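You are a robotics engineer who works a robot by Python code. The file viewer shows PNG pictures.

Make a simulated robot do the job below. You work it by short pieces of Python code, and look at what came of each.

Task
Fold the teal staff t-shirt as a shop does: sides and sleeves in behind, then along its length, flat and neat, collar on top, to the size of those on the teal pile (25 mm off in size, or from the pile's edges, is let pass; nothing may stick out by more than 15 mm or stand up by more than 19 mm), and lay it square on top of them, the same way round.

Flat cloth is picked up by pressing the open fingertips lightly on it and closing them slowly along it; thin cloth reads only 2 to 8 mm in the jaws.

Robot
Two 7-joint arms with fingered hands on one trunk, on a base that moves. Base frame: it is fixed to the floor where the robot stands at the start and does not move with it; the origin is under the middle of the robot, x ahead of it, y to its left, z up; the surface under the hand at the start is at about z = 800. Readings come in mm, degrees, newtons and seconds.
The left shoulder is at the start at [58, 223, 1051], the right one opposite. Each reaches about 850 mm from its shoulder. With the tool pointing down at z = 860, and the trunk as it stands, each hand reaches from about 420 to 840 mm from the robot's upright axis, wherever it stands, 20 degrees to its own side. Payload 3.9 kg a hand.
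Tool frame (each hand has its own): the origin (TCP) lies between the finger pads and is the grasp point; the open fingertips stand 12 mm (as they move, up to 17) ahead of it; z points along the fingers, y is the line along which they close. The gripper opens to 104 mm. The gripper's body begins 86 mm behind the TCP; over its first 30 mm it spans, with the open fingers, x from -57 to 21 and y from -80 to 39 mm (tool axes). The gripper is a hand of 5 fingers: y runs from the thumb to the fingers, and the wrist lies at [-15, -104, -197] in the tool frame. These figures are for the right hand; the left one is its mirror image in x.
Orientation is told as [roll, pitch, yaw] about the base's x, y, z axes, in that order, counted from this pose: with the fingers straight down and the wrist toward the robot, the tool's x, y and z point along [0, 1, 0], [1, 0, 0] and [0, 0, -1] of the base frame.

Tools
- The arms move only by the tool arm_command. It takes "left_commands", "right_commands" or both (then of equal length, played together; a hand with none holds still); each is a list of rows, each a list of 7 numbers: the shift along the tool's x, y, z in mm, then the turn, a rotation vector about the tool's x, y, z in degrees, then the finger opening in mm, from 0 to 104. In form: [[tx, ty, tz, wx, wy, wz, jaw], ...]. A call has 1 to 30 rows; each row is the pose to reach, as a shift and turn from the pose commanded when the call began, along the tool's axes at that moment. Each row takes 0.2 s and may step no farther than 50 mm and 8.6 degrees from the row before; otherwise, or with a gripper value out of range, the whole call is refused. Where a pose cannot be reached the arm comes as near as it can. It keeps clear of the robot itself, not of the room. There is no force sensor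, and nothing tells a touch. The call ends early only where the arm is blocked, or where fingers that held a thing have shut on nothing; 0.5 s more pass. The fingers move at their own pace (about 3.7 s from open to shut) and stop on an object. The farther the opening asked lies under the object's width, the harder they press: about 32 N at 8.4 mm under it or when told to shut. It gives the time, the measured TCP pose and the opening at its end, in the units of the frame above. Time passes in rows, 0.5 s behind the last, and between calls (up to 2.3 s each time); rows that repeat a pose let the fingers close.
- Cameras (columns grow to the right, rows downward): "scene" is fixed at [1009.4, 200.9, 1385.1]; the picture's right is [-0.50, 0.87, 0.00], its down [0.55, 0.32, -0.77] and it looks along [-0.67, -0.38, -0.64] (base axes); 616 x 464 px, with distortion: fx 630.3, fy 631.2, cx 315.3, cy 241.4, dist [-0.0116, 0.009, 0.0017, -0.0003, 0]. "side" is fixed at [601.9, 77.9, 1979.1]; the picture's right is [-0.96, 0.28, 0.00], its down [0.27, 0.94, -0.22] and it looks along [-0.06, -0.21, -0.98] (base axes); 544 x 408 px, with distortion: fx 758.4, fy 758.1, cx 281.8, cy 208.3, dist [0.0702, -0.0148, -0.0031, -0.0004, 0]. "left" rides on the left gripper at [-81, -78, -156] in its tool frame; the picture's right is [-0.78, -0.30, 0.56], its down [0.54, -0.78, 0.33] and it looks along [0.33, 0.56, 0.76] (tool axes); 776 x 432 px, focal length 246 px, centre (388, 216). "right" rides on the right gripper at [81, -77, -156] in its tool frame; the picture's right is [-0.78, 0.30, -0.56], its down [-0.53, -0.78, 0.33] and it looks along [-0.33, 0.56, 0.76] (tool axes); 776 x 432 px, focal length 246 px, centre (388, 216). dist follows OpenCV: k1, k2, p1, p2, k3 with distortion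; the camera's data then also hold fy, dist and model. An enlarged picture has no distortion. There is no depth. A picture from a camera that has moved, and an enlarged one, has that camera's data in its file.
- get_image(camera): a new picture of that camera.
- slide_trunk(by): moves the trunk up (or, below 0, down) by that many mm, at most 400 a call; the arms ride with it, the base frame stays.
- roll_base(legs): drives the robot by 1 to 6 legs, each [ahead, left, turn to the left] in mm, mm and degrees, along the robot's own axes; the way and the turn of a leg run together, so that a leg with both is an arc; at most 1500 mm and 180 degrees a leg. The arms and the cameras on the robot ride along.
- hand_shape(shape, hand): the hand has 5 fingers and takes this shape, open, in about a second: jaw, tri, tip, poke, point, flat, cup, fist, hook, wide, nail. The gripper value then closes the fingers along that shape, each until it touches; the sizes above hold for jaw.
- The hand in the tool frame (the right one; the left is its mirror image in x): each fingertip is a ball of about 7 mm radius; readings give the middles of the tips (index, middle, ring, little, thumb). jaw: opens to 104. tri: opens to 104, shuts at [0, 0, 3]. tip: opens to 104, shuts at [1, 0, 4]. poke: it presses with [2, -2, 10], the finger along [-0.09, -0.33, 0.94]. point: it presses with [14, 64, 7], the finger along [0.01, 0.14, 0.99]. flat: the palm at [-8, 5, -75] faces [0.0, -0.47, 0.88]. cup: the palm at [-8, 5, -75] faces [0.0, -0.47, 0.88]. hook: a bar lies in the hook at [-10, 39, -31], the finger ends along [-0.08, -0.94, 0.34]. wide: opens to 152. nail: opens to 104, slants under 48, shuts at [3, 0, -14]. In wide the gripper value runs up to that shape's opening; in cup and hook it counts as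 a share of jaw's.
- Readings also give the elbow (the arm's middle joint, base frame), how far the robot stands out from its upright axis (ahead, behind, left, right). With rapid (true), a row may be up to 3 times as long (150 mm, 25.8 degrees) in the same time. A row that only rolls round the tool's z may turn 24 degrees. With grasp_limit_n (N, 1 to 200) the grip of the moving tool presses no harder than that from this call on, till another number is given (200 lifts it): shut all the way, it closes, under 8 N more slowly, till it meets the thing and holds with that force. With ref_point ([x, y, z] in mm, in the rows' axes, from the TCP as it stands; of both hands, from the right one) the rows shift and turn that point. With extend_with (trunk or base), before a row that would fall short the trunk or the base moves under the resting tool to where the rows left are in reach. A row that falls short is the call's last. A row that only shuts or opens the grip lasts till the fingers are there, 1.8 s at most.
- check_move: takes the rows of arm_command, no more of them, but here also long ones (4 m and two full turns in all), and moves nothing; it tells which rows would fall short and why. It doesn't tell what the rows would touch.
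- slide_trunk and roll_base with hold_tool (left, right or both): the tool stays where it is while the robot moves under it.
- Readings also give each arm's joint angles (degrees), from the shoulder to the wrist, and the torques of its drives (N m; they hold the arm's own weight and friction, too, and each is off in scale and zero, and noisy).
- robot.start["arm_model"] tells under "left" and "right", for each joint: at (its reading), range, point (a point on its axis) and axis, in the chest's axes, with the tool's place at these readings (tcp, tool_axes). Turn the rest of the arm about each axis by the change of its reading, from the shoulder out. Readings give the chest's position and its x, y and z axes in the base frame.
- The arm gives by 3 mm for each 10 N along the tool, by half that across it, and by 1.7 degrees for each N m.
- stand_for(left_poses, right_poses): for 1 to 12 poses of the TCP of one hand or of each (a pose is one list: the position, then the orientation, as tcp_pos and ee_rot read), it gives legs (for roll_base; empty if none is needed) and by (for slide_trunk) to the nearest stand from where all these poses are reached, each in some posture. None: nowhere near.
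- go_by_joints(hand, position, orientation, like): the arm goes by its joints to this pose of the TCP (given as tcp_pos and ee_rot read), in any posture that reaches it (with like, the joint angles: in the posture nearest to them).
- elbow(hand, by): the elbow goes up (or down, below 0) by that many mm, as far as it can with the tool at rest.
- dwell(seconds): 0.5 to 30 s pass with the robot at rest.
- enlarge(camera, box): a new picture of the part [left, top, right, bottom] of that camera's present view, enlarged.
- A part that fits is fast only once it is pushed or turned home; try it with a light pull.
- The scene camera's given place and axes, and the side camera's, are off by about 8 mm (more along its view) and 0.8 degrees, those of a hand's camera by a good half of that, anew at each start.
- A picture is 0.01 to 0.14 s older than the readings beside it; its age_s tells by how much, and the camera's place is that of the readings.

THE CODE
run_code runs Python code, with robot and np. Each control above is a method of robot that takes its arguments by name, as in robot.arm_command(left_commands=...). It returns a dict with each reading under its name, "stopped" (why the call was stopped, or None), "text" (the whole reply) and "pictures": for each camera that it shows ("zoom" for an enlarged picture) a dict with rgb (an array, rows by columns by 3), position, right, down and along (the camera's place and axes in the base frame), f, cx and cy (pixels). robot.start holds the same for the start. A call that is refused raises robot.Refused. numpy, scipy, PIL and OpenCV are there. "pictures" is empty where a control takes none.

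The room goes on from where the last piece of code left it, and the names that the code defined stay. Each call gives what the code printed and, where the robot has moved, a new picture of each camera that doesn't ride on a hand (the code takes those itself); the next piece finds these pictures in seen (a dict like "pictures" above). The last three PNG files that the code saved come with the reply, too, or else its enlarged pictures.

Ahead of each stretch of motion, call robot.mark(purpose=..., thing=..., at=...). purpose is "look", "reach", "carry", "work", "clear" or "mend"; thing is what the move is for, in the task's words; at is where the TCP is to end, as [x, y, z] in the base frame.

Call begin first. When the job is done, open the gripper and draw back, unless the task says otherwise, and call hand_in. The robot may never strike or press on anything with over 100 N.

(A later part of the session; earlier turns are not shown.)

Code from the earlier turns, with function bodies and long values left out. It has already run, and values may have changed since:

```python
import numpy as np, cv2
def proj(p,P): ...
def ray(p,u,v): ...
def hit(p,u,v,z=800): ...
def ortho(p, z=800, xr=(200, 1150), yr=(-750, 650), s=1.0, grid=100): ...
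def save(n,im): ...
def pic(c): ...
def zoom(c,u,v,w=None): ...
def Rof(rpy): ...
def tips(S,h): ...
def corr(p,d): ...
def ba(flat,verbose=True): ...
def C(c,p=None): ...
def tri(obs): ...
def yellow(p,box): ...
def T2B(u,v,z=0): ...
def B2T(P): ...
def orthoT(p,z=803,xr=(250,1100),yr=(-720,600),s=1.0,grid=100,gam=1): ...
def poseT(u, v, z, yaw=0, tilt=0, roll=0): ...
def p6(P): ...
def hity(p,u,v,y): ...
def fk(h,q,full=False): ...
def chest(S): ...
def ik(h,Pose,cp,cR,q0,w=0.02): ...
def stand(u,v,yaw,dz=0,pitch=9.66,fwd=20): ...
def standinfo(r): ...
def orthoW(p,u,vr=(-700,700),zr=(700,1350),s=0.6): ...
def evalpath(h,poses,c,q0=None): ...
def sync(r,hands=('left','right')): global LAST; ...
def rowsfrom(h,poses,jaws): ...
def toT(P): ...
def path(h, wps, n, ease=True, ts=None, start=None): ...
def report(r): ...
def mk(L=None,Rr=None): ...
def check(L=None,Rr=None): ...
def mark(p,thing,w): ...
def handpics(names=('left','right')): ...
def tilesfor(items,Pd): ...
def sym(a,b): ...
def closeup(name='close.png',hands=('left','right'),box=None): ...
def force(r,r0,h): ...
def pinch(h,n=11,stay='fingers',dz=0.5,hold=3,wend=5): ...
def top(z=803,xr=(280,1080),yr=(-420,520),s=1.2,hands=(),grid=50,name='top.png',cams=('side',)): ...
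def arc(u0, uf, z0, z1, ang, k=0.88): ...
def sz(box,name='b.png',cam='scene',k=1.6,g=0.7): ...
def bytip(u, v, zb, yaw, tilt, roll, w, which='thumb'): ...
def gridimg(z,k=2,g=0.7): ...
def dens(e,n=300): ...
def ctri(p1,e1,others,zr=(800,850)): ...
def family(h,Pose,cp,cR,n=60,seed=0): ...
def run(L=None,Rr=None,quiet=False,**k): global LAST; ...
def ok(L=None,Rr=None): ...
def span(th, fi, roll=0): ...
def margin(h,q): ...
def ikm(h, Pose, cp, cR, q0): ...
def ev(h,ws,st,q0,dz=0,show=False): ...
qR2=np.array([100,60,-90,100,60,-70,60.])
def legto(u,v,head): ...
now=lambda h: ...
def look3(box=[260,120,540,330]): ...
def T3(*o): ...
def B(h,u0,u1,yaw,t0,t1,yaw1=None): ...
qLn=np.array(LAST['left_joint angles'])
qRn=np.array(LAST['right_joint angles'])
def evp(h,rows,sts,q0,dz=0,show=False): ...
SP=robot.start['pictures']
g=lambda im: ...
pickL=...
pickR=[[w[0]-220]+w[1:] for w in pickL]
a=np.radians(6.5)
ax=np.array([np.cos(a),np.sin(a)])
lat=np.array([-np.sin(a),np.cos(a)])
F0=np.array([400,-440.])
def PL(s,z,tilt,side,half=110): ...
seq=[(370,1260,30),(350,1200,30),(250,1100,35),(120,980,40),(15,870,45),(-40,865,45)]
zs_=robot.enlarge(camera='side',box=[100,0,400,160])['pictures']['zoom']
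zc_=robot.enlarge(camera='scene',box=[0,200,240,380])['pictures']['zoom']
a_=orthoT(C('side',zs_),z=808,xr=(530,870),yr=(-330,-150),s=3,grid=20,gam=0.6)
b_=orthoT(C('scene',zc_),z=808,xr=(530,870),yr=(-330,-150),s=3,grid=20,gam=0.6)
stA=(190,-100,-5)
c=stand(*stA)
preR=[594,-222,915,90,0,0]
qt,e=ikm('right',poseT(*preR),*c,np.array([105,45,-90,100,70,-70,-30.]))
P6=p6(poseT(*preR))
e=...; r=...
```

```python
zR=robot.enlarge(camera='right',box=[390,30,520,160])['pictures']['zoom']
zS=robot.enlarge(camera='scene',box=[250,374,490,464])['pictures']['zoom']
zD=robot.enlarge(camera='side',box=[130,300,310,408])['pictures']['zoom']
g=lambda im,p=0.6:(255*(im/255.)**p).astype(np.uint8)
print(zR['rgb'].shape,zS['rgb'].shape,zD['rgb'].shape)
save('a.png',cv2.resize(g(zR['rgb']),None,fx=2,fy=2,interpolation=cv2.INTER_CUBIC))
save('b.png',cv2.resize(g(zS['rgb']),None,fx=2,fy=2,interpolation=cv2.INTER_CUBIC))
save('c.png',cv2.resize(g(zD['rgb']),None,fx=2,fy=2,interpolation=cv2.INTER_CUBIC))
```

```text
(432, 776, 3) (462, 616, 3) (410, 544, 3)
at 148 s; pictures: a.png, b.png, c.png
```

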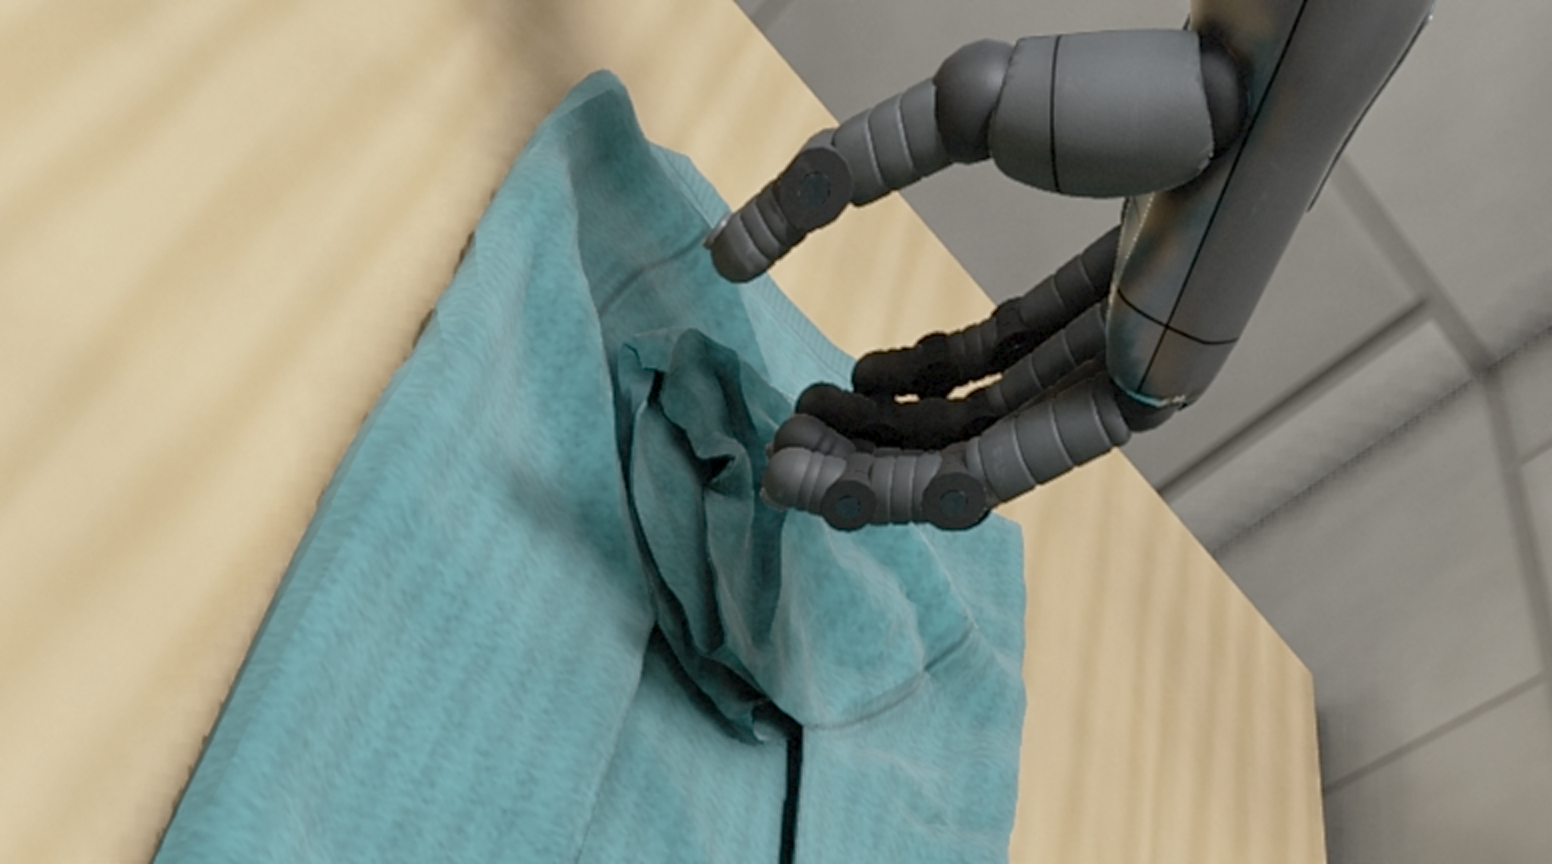

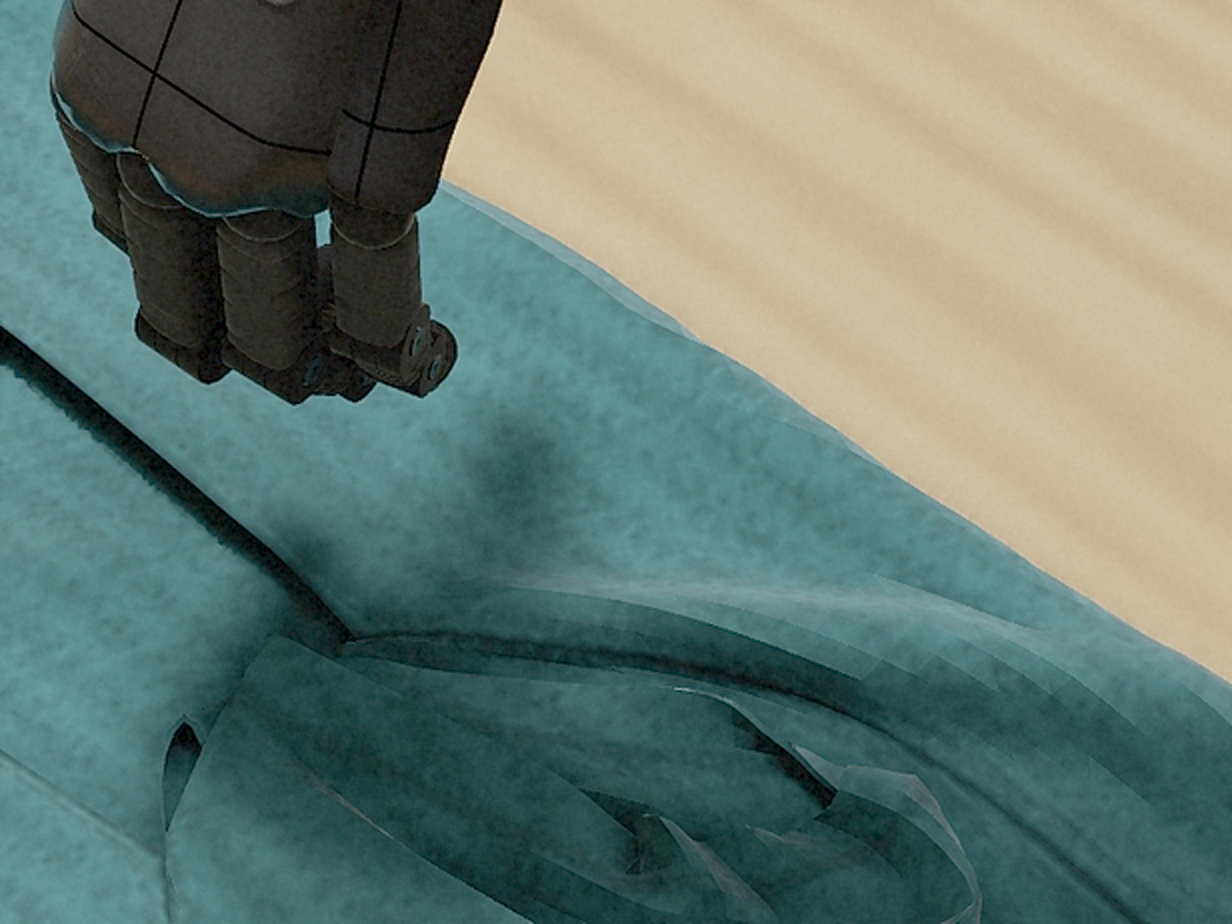

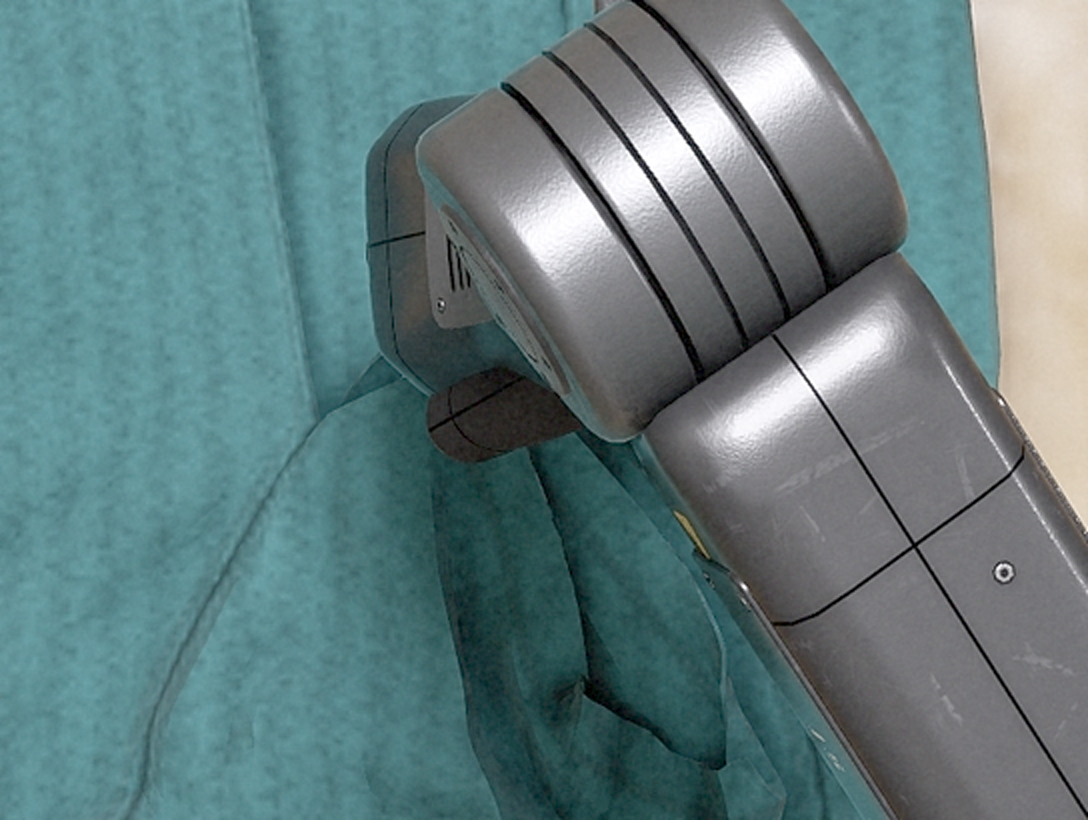

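```python
cR_,cS_,cD_=C('right',zR),C('scene',zS),C('side',zD)
print('peak',T3((cS_,(657,815),2),(cD_,(582,680),2)),T3((cS_,(657,815),2),(cR_,(738,457),2)),T3((cD_,(582,680),2),(cR_,(738,457),2)))
print('cuff corner',T3((cS_,(838,792),2),(cD_,(725,765),2)),T3((cS_,(838,792),2),(cR_,(660,372),2)))
print('low corner',T3((cS_,(272,637),2),(cR_,(707,650),2)))
print('armpit',T3((cS_,(163,858),2),(cD_,(318,420),2),(cR_,(802,727),2)))
print('tip',T3((cS_,(915,778),2),(cR_,(625,345),2)))
ims=[orthoT(q,z=822,xr=(530,850),yr=(130,450),s=1.6,grid=50,gam=0.6) for q in(cR_,cS_,cD_,C('left'))]
save('a.png',np.vstack([np.hstack(ims[:2]),np.hstack(ims[2:])]))
```

```text
peak (array([656., 241., 826.]), np.float64(3.7)) (array([656., 241., 824.]), np.float64(1.7)) (array([657., 240., 825.]), np.float64(1.2))
cuff corner (array([624., 262., 817.]), np.float64(0.3)) (array([623., 262., 816.]), np.float64(0.1))
low corner (array([672., 156., 815.]), np.float64(0.1))
armpit (array([720., 172., 810.]), np.float64(3.2))
tip (array([608., 270., 811.]), np.float64(2.2))
at 148 s; pictures: a.png
```

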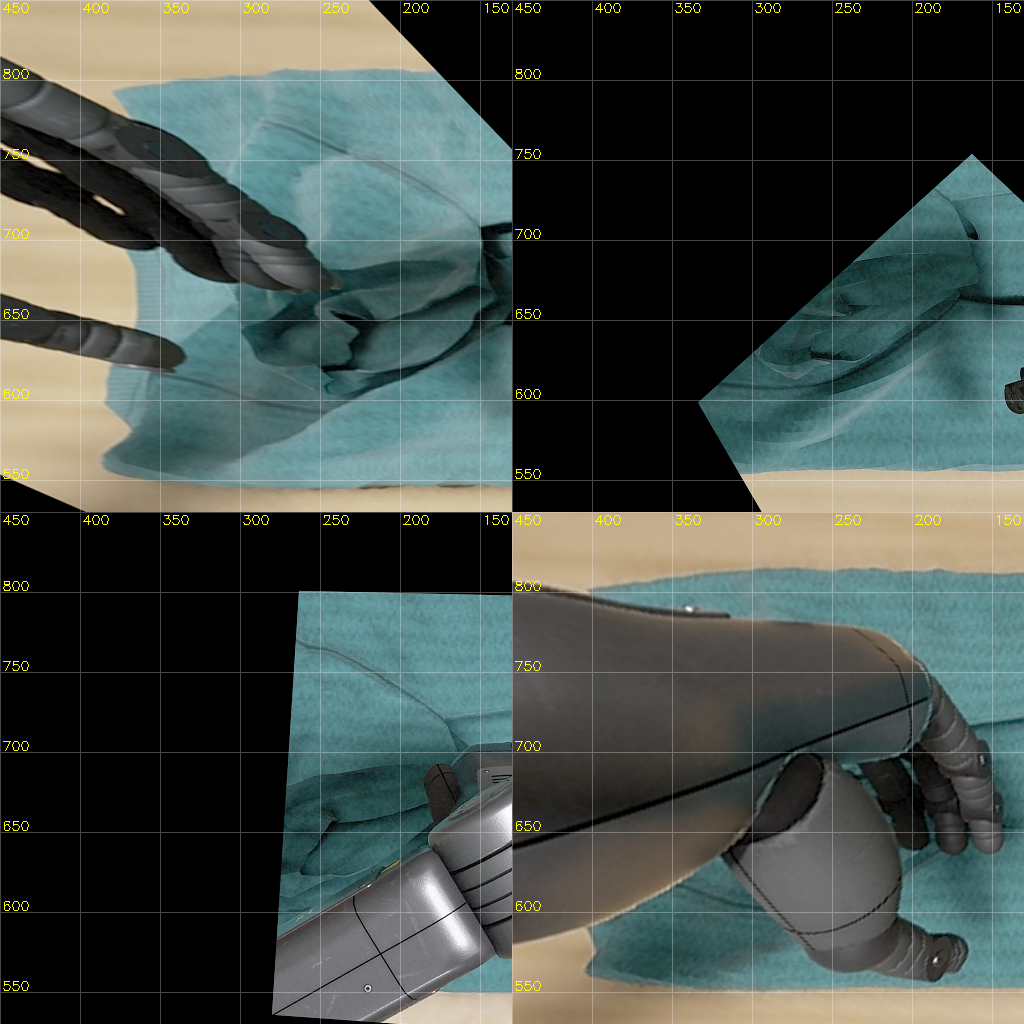

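```python
def sweep(cams,xr,yr,zs,s=1.0,win=6,hpf=4,pairs=None):
    sc=[]
    for z in zs:
        F=[];M=[]
        for q in cams:
            im=orthoT(q,z=z,xr=xr,yr=yr,s=s,grid=0).astype(np.float32)
            m=((im[...,1]>im[...,0]*1.25+3)&(im[...,1]>12)).astype(np.float32)
            G=np.log(im[...,1]+im[...,2]+8);G=cv2.GaussianBlur(G,(0,0),0.9*s)
            G=(G-cv2.GaussianBlur(G*m,(0,0),hpf*s)/(cv2.GaussianBlur(m,(0,0),hpf*s)+1e-3))*cv2.erode(m,np.ones((5,5)))
            G=G/np.sqrt(cv2.GaussianBlur(G*G,(0,0),3*s)+1e-5)
            F.append(G);M.append(m)
        tot=0;n=0
        for i,j in (pairs or [(i,j) for i in range(len(cams)) for j in range(i)]):
            tot=tot+cv2.GaussianBlur(F[i]*F[j],(0,0),win*s);n=n+cv2.GaussianBlur(M[i]*M[j],(0,0),win*s)
        sc.append(tot/np.sqrt(np.maximum(n,1)))
    sc=np.array(sc);return np.array(zs)[sc.argmax(0)],sc.max(0)
def showH(H,S,xr,yr,lo,hi,th=0.25,k=2.5,step=20,s=1.0):
    im=cv2.applyColorMap(np.clip((H-lo)/(hi-lo)*255,0,255).astype(np.uint8),cv2.COLORMAP_TURBO)[...,::-1].copy();im[S<th]=40
    im=cv2.resize(im,None,fx=k,fy=k,interpolation=cv2.INTER_NEAREST)
    for u in range(int(xr[0])+step//2,int(xr[1]),step):
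        cv2.putText(im,str(u),(0,int((xr[1]-u)*s*k)+4),0,0.4,(255,255,255),1)
        for v in range(int(yr[0])+step//2,int(yr[1])-step,step):
            i,j=int((xr[1]-u)*s),int((yr[1]-v)*s)
            if S[i,j]>=th: cv2.putText(im,str(int(H[i,j]-800)),(int(j*k)-8,int(i*k)+4),0,0.45,(0,0,0),1)
    for v in range(int(yr[0])+step//2,int(yr[1]),2*step): cv2.putText(im,str(v),(int((yr[1]-v)*s*k)-12,10),0,0.4,(255,255,255),1)
    return im
zD2=robot.enlarge(camera='side',box=[100,258,300,408])['pictures']['zoom'];zL2=robot.enlarge(camera='left',box=[250,130,520,432])['pictures']['zoom']
xr,yr=(530,850),(60,460)
H,S=sweep([cR_,cS_,C('side',zD2),C('left',zL2)],xr,yr,np.arange(798,845,1.))
save('a.png',showH(H,S,xr,yr,800,840,th=0.2))
```

```text
at 148 s; pictures: a.png
```

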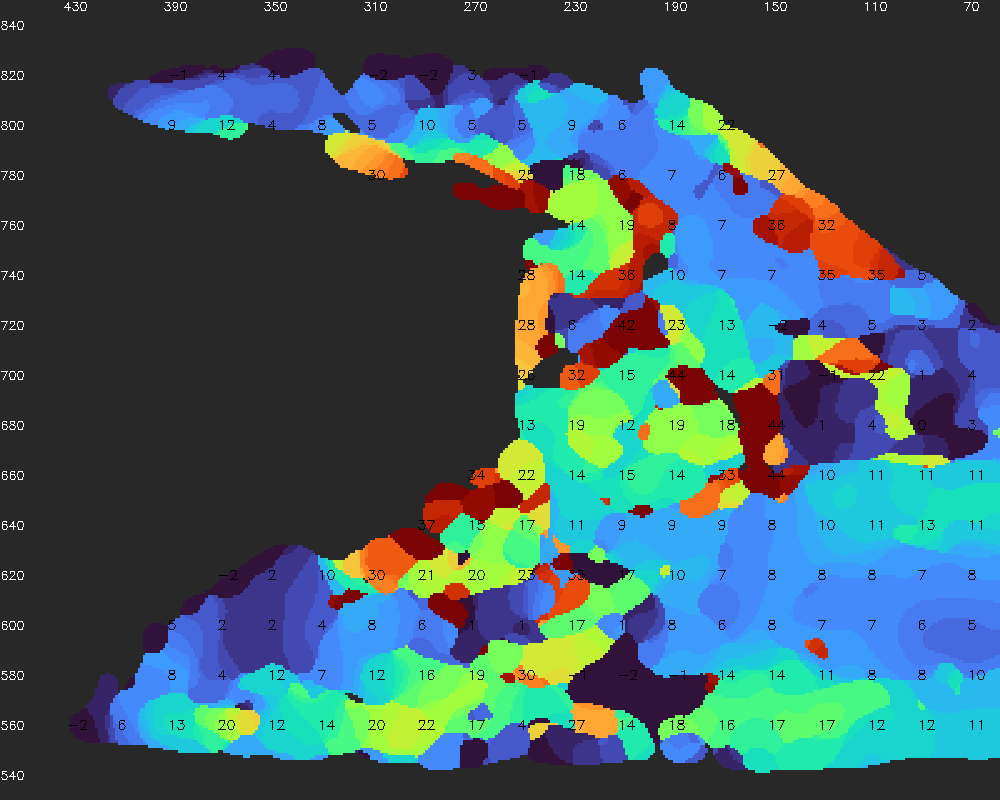

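```python
def gL(D,dz=0): return span([812,-198,801.5+dz],[812,-198-D,797.5+dz])
def gR(D,dz=0): return span([596,-203-D,797.5+dz],[596,-203,801.5+dz])
print(np.round(gL(50),1),np.round(gR(48),1),np.round(gL(24),1),np.round(gR(24),1))
L=path('left',[[740,-90,900,-55,-14,0,36],gL(50,22)],17);Rr=path('right',[gR(48,22)],17)
if ok(L,Rr):
    mark('reach','hem corners of the teal staff t-shirt',gL(50));r=run(L,Rr)
    closeup();sz([0,170,260,365]);top(z=808,xr=(500,900),yr=(-350,280),s=2)
```

```text
[ 812.  -223.2  809.8  -90.    -3.8    0.    35.1] [ 596.  -227.3  809.8   90.     5.6    0.    33.2] [ 812.  -210.4  809.8  -90.    -7.8    0.     9.2] [ 596.  -215.6  809.8   90.    11.1    0.     9.5]
every row is in reach
t 152.6 stopped None base [ 193.6 -101.9] -5.1 chest [183.8, -147.3, 1057.7]
left meas [ 811.2 -222.6  831.8  -89.9   -3.8    0.1] cmd [ 812.  -223.2  831.8  -90.    -3.8    0. ] w 34.9 
   tipbottom [818.3 818.7 823.3 835.2 824.1] tq [15.84, -0.21, 6.5, 1.65, 0.38, 0.62, 0.12] q [ 92.  -1. -71.  39.  95. -73. -50.]
right meas [ 595.7 -226.9  831.4   90.     5.4    0.3] cmd [ 596.  -227.3  831.8   90.     5.6    0. ] w 33.8 
   tipbottom [821.9 822.7 825.5 838.9 818.8] tq [14.02, 1.44, 6.21, 2.09, 0.47, 0.57, 0.21] q [ 73.  48. -63. 113. 102. -69. -38.]
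at 153 s; pictures: scene, side, close.png, b.png, top.png
```

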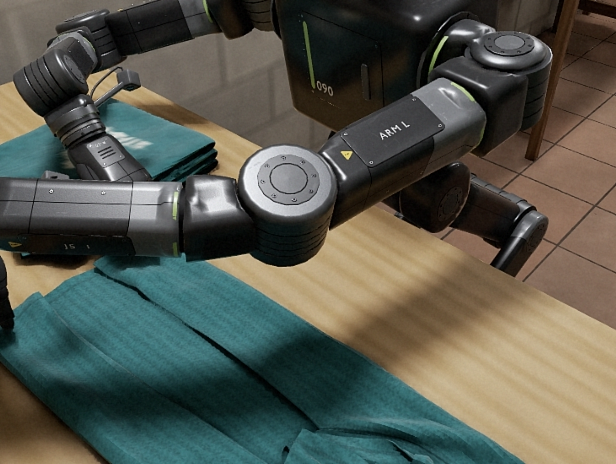

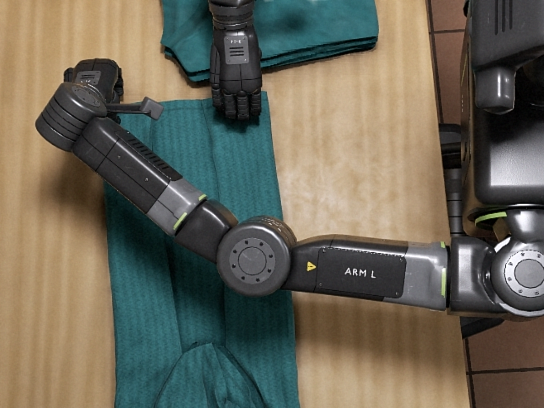

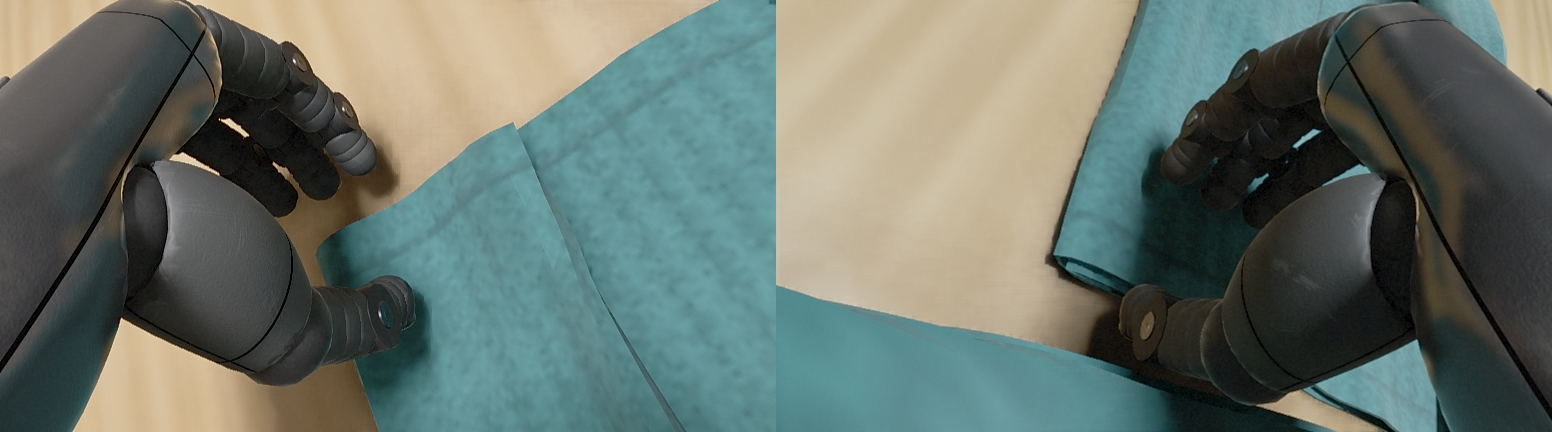

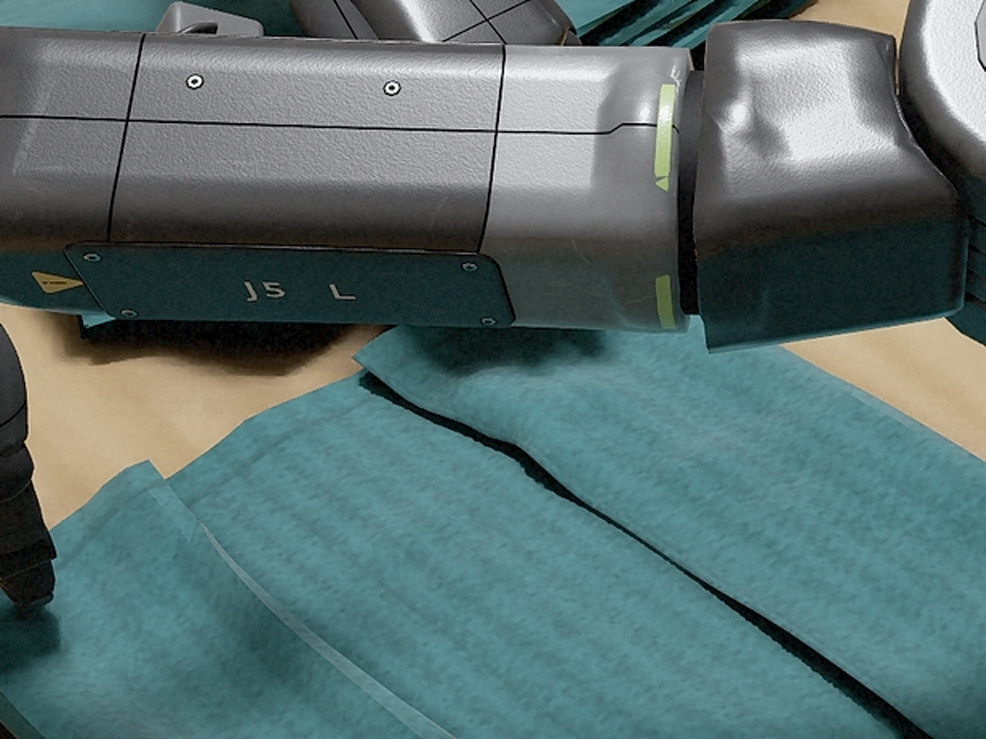

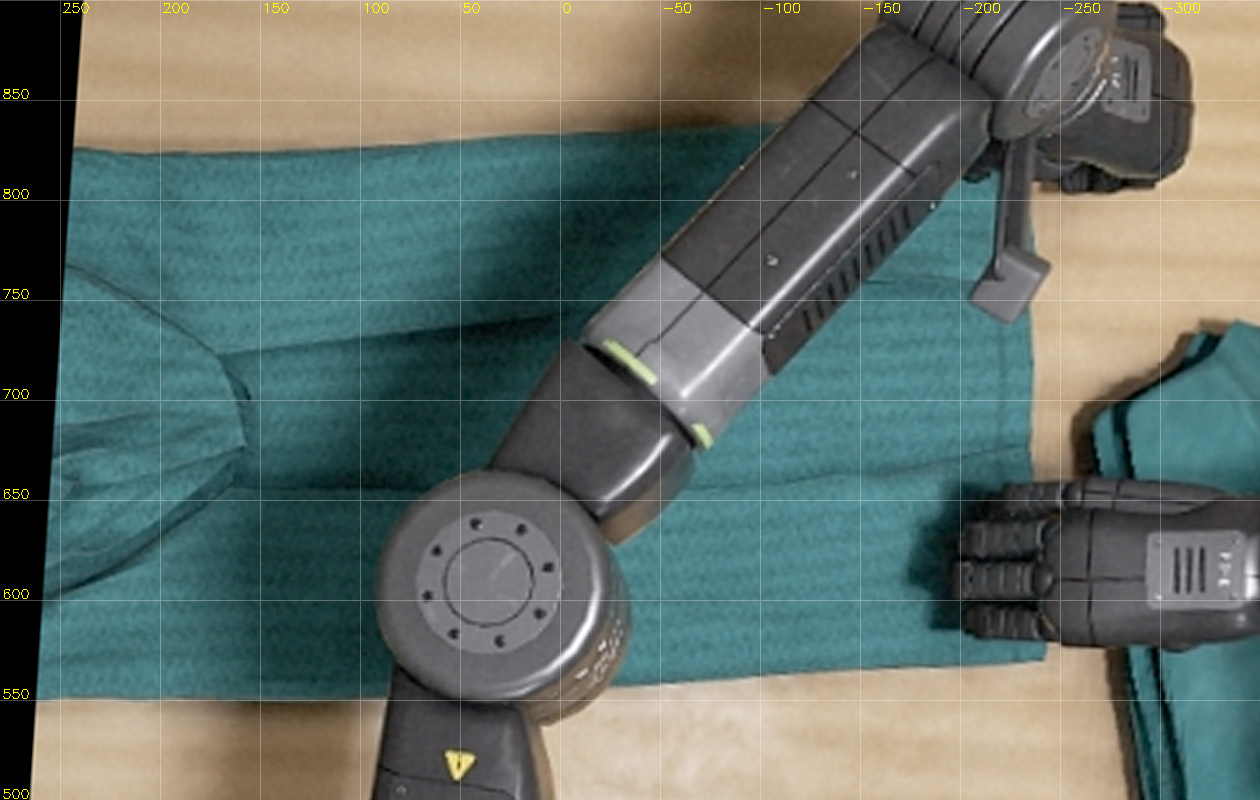

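```python
L=[gL(50,13),gL(50,5),gL(50,0),gL(50,0)]+[gL(D) for D in np.linspace(50,24,8)[1:]]
Rr=[gR(45,13),gR(45,5),gR(45,0),gR(45,0)]+[gR(D) for D in np.linspace(45,24,8)[1:]]
for w in(5,0,0,0):
    L.append(gL(24)[:6]+[w]);Rr.append(gR(24)[:6]+[w])
mark('work','hem corners of the teal staff t-shirt',gL(24))
r=run(np.array(L),np.array(Rr),grasp_limit_n=12)
closeup()
```

```text
t 156.1 stopped None base [ 193.6 -101.9] -5.1 chest [182.1, -147.3, 1059.2]
left meas [ 810.7 -211.3  813.   -90.    -7.5    0. ] cmd [ 812.  -210.4  809.8  -90.    -7.8    0. ] w 10.1 
   tipbottom [801.8 801.8 803.8 816.5 807.2] tq [13.44, 1.12, 3.6, 0.49, -0.13, -0.26, 0.0] q [ 92.  -2. -75.  37.  95. -73. -50.]
right meas [ 595.8 -215.7  811.6   89.8   11.2   -0.1] cmd [ 596.  -215.6  809.8   90.    11.1    0. ] w 9.4 
   tipbottom [804.1 804.2 805.9 817.7 802.6] tq [12.2, 2.29, 4.94, 2.56, 0.19, 0.3, 0.21] q [ 67.  48. -62. 112. 103. -63. -43.]
at 156 s; pictures: scene, side, close.png
```

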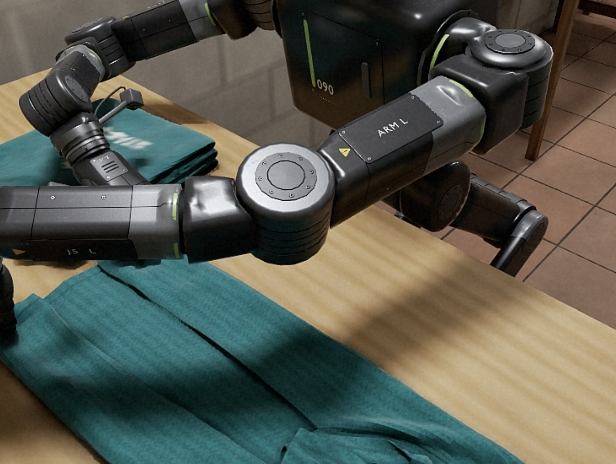

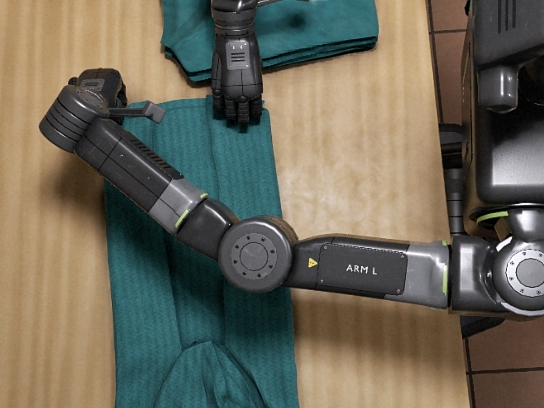

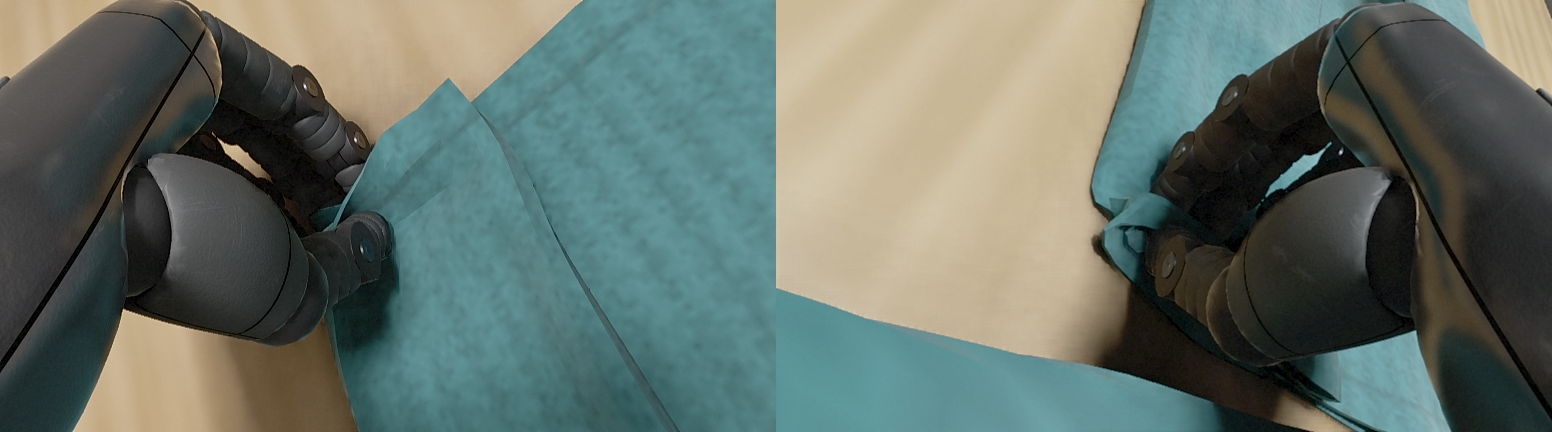

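```python
mark('work','teal staff t-shirt, fold along its length',[794,385,835])
L=path('left',[[811,-198,840,-90,-7,0,0],[810,-150,900,-90,-4,0,0]],7);Rr=path('right',[[595,-203,840,90,10,0,0],[594,-155,900,90,7,0,0]],7)
r=run(L,Rr)
closeup(box=[240,130,560,370]);sz([0,170,260,365])
```

```text
t 158.1 stopped None base [ 193.6 -101.9] -5.1 chest [184.1, -147.1, 1057.5]
left meas [ 808.8 -149.2  899.8  -89.9   -4.    -0.1] cmd [ 810. -150.  900.  -90.   -4.    0.] w 7.9 
   tipbottom [889.3 889.1 891.8 904.4 892.4] tq [16.6, -0.33, 8.25, 0.51, 0.36, 0.52, 0.01] q [ 97.  12. -71.  53. 100. -79. -45.]
right meas [ 594.  -153.9  900.3   90.     7.2    0. ] cmd [ 594. -155.  900.   90.    7.    0.] w 9.0 
   tipbottom [891.3 892.1 893.5 905.8 891.6] tq [14.35, 0.3, 6.41, 1.46, 0.38, 0.77, 0.21] q [ 82.  37. -63. 113. 101. -70. -24.]
at 158 s; pictures: scene, side, close.png, b.png
```

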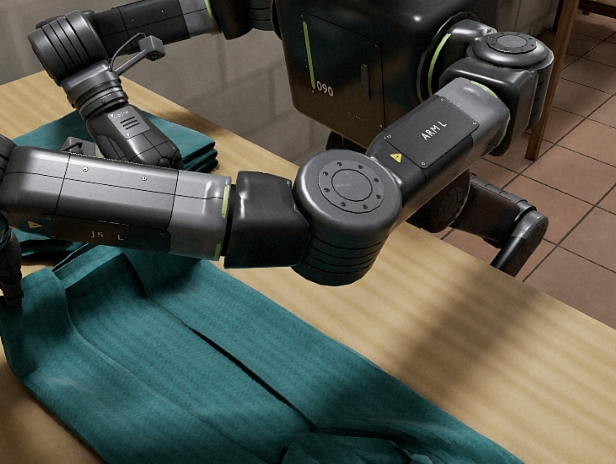

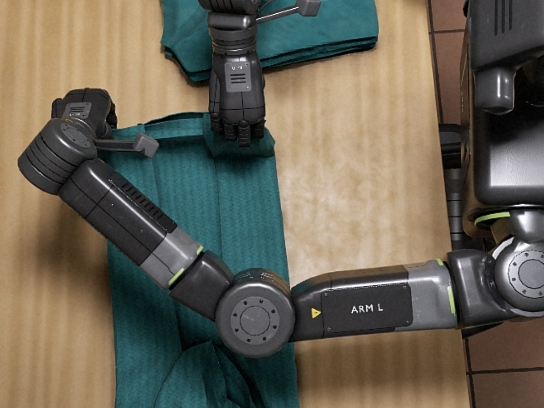

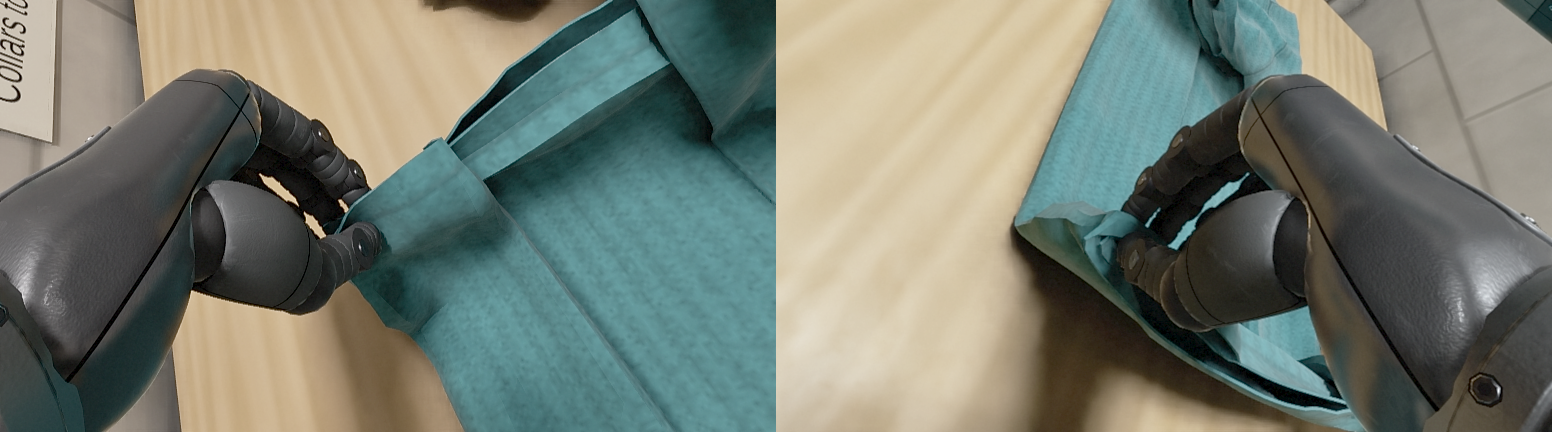

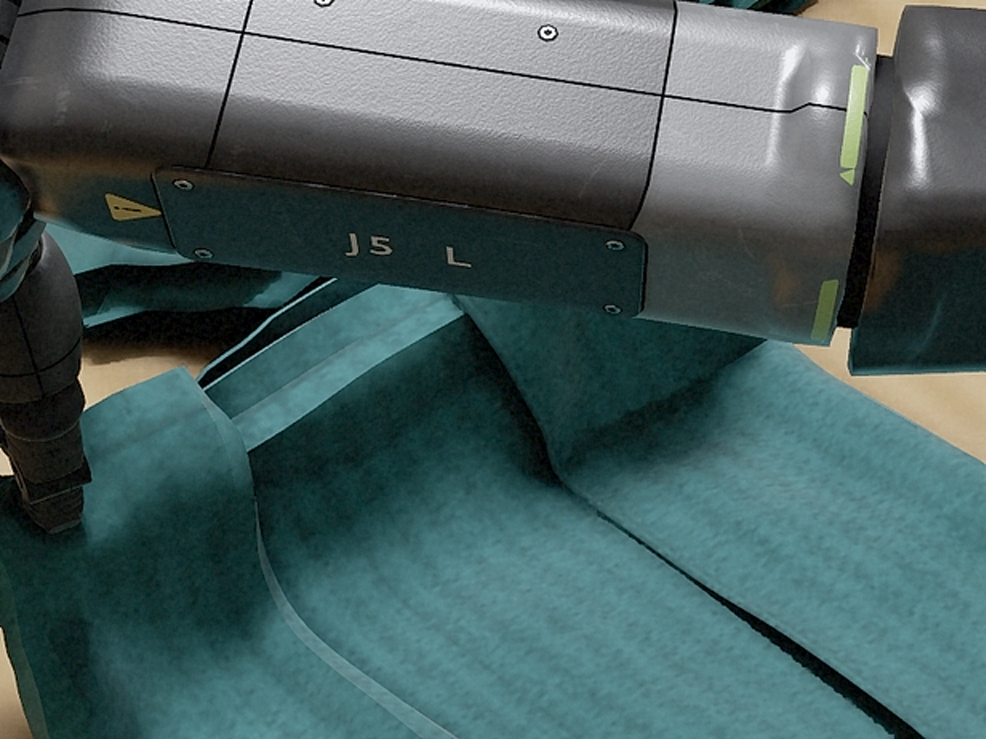

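```python
cL_=C('left',zL2)
a_=orthoT(cR_,z=804,xr=(520,860),yr=(330,500),s=2.6,grid=20,gam=0.6);b_=orthoT(cL_,z=804,xr=(520,860),yr=(330,500),s=2.6,grid=20,gam=0.6);c_=orthoT(C('left',SP['left']),z=802,xr=(520,860),yr=(330,500),s=2.6,grid=20,gam=0.6)
save('a.png',np.hstack([a_,b_,c_]))
zp=robot.enlarge(camera='side',box=[140,0,280,105])['pictures']['zoom']
save('b.png',orthoT(C('side',zp),z=845,xr=(560,780),yr=(-420,-230),s=4,grid=20,gam=0.55))
save('c.png',cv2.resize(g(SP['scene']['rgb'][85:275,0:230],0.5),None,fx=5,fy=5,interpolation=cv2.INTER_CUBIC))
```

```text
at 158 s; pictures: a.png, b.png, c.png
```

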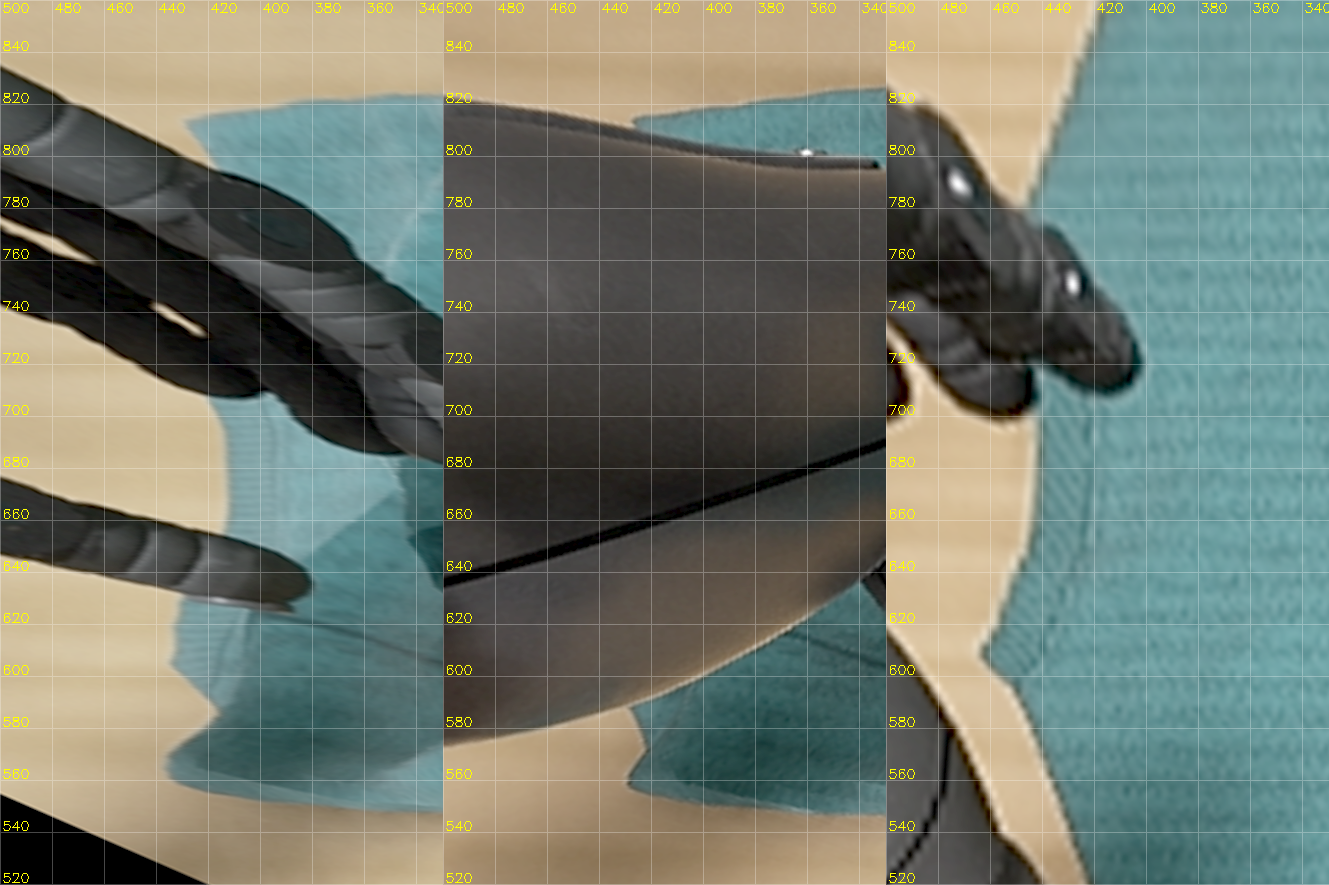

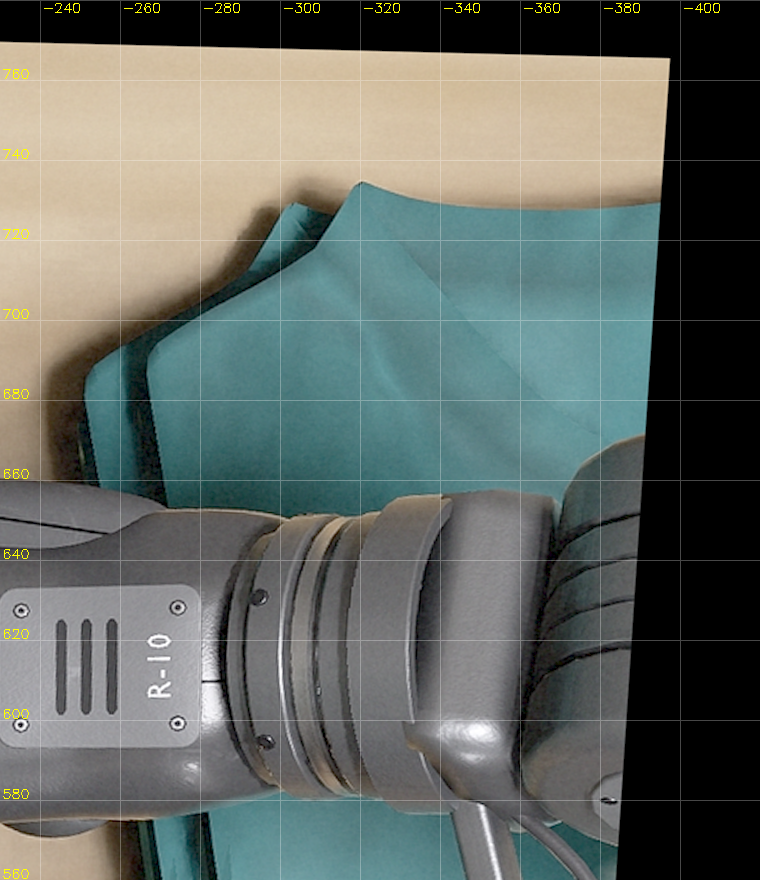

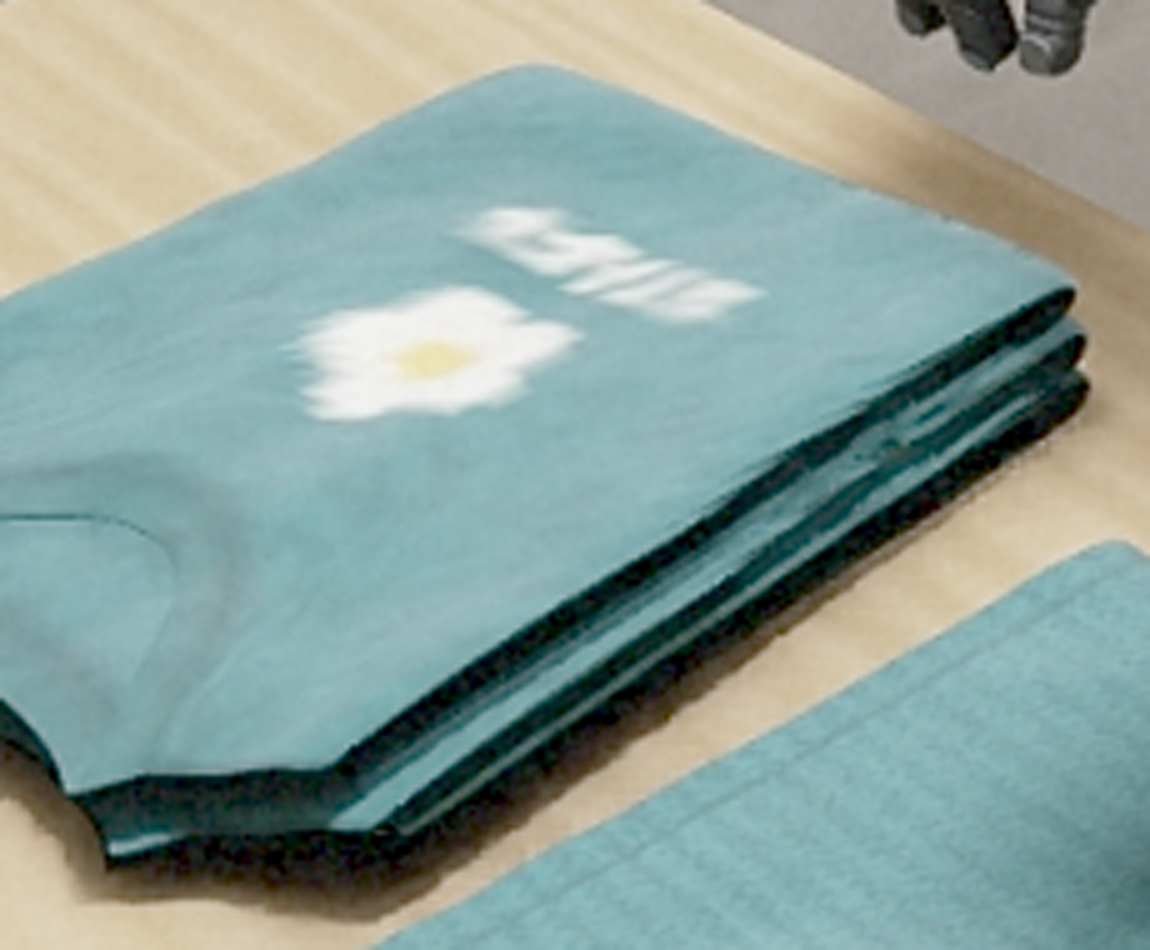

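```python
L=path('left',[[806,-70,997,-90,5,0,0]],6);Rr=path('right',[[590,-75,997,90,-2,0,0]],6)
if ok(L,Rr):
    r=run(L,Rr,quiet=True)
    print(r['left_gripper_width'],r['right_gripper_width'])
    if min(r['left_gripper_width'],r['right_gripper_width'])>4:
        r=robot.roll_base(legs=[legto(188,243,-5.1)]);sync(r);report(r)
closeup(box=[200,100,600,400])
```

```text
every row is in reach
7.9 9.0
t 163.4 stopped None base [186.9 246.6] -5.1 chest [254.5, 192.1, 1058.7]
left meas [798.9 277.6 997.2 -89.7   5.   -0.1] cmd [798.9 277.6 997.2 -89.7   5.   -0.1] w 7.9 
   tipbottom [ 988.3  988.   990.2 1003.   988.8] tq [15.44, 0.59, 8.61, 1.12, 0.48, 0.75, 0.07] q [100.  24. -61.  59. 107. -87. -46.]
right meas [583.2 272.6 996.8  90.1  -2.2   0.2] cmd [583.2 272.6 996.8  90.1  -2.2   0.2] w 9.0 
   tipbottom [ 986.3  986.2  988.9 1000.8  989.1] tq [16.25, -1.07, 6.42, 0.14, 0.13, 0.63, 0.23] q [101.  18. -65. 101. 103. -80.  -9.]
at 164 s; pictures: scene, side, close.png
```

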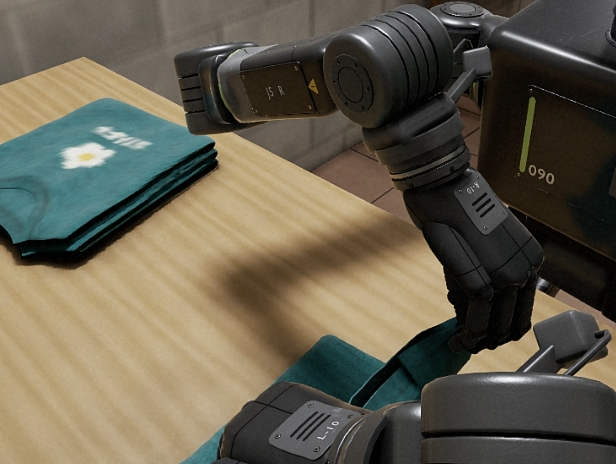

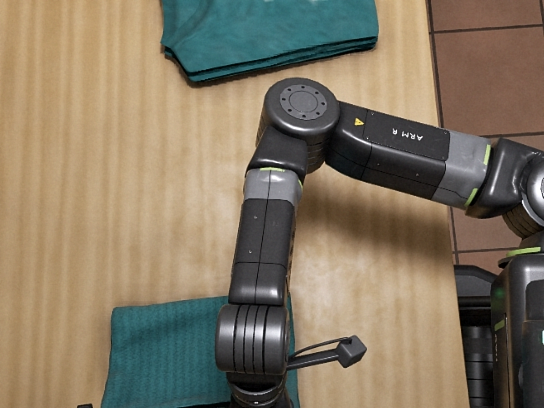

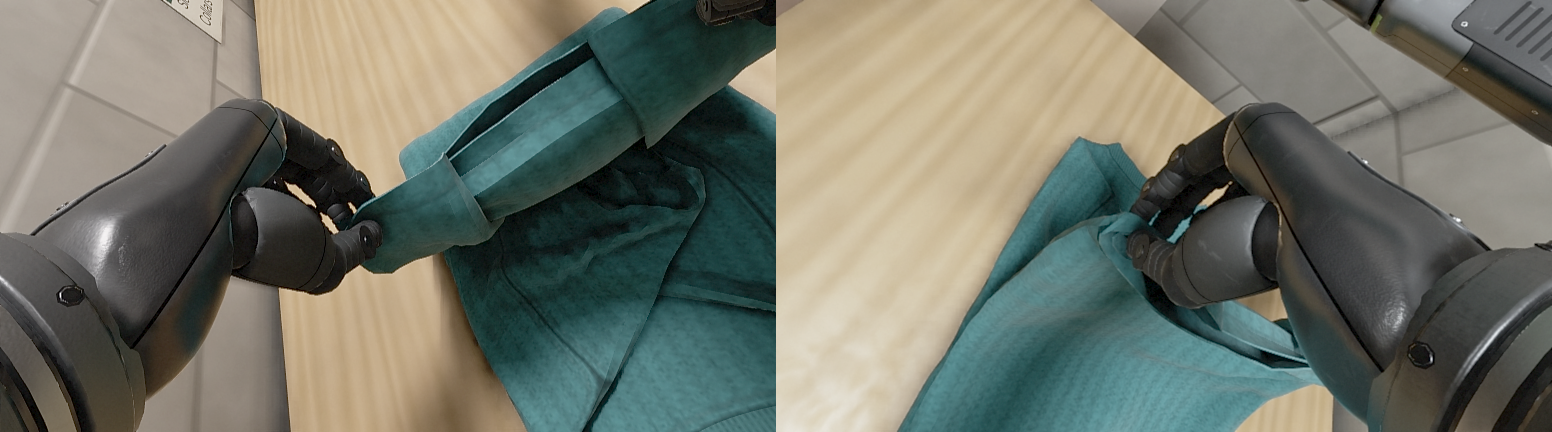

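```python
pL,pR,pD,pS=C('left'),C('right'),C('side'),C('scene')
ims=[orthoT(pL,z=804,xr=(500,880),yr=(40,500),s=1.5,grid=50,gam=0.6),orthoT(pR,z=804,xr=(500,880),yr=(40,500),s=1.5,grid=50,gam=0.6),orthoT(pD,z=812,xr=(500,880),yr=(40,500),s=1.5,grid=50,gam=0.6),orthoT(pS,z=815,xr=(500,880),yr=(40,500),s=1.5,grid=50,gam=0.6)]
save('a.png',np.vstack([np.hstack(ims[:2]),np.hstack(ims[2:])]))
zpile=robot.enlarge(camera='scene',box=[0,85,240,275])['pictures']['zoom'];zpile2=robot.enlarge(camera='side',box=[150,0,390,100])['pictures']['zoom']
```

```text
at 164 s; pictures: a.png
```

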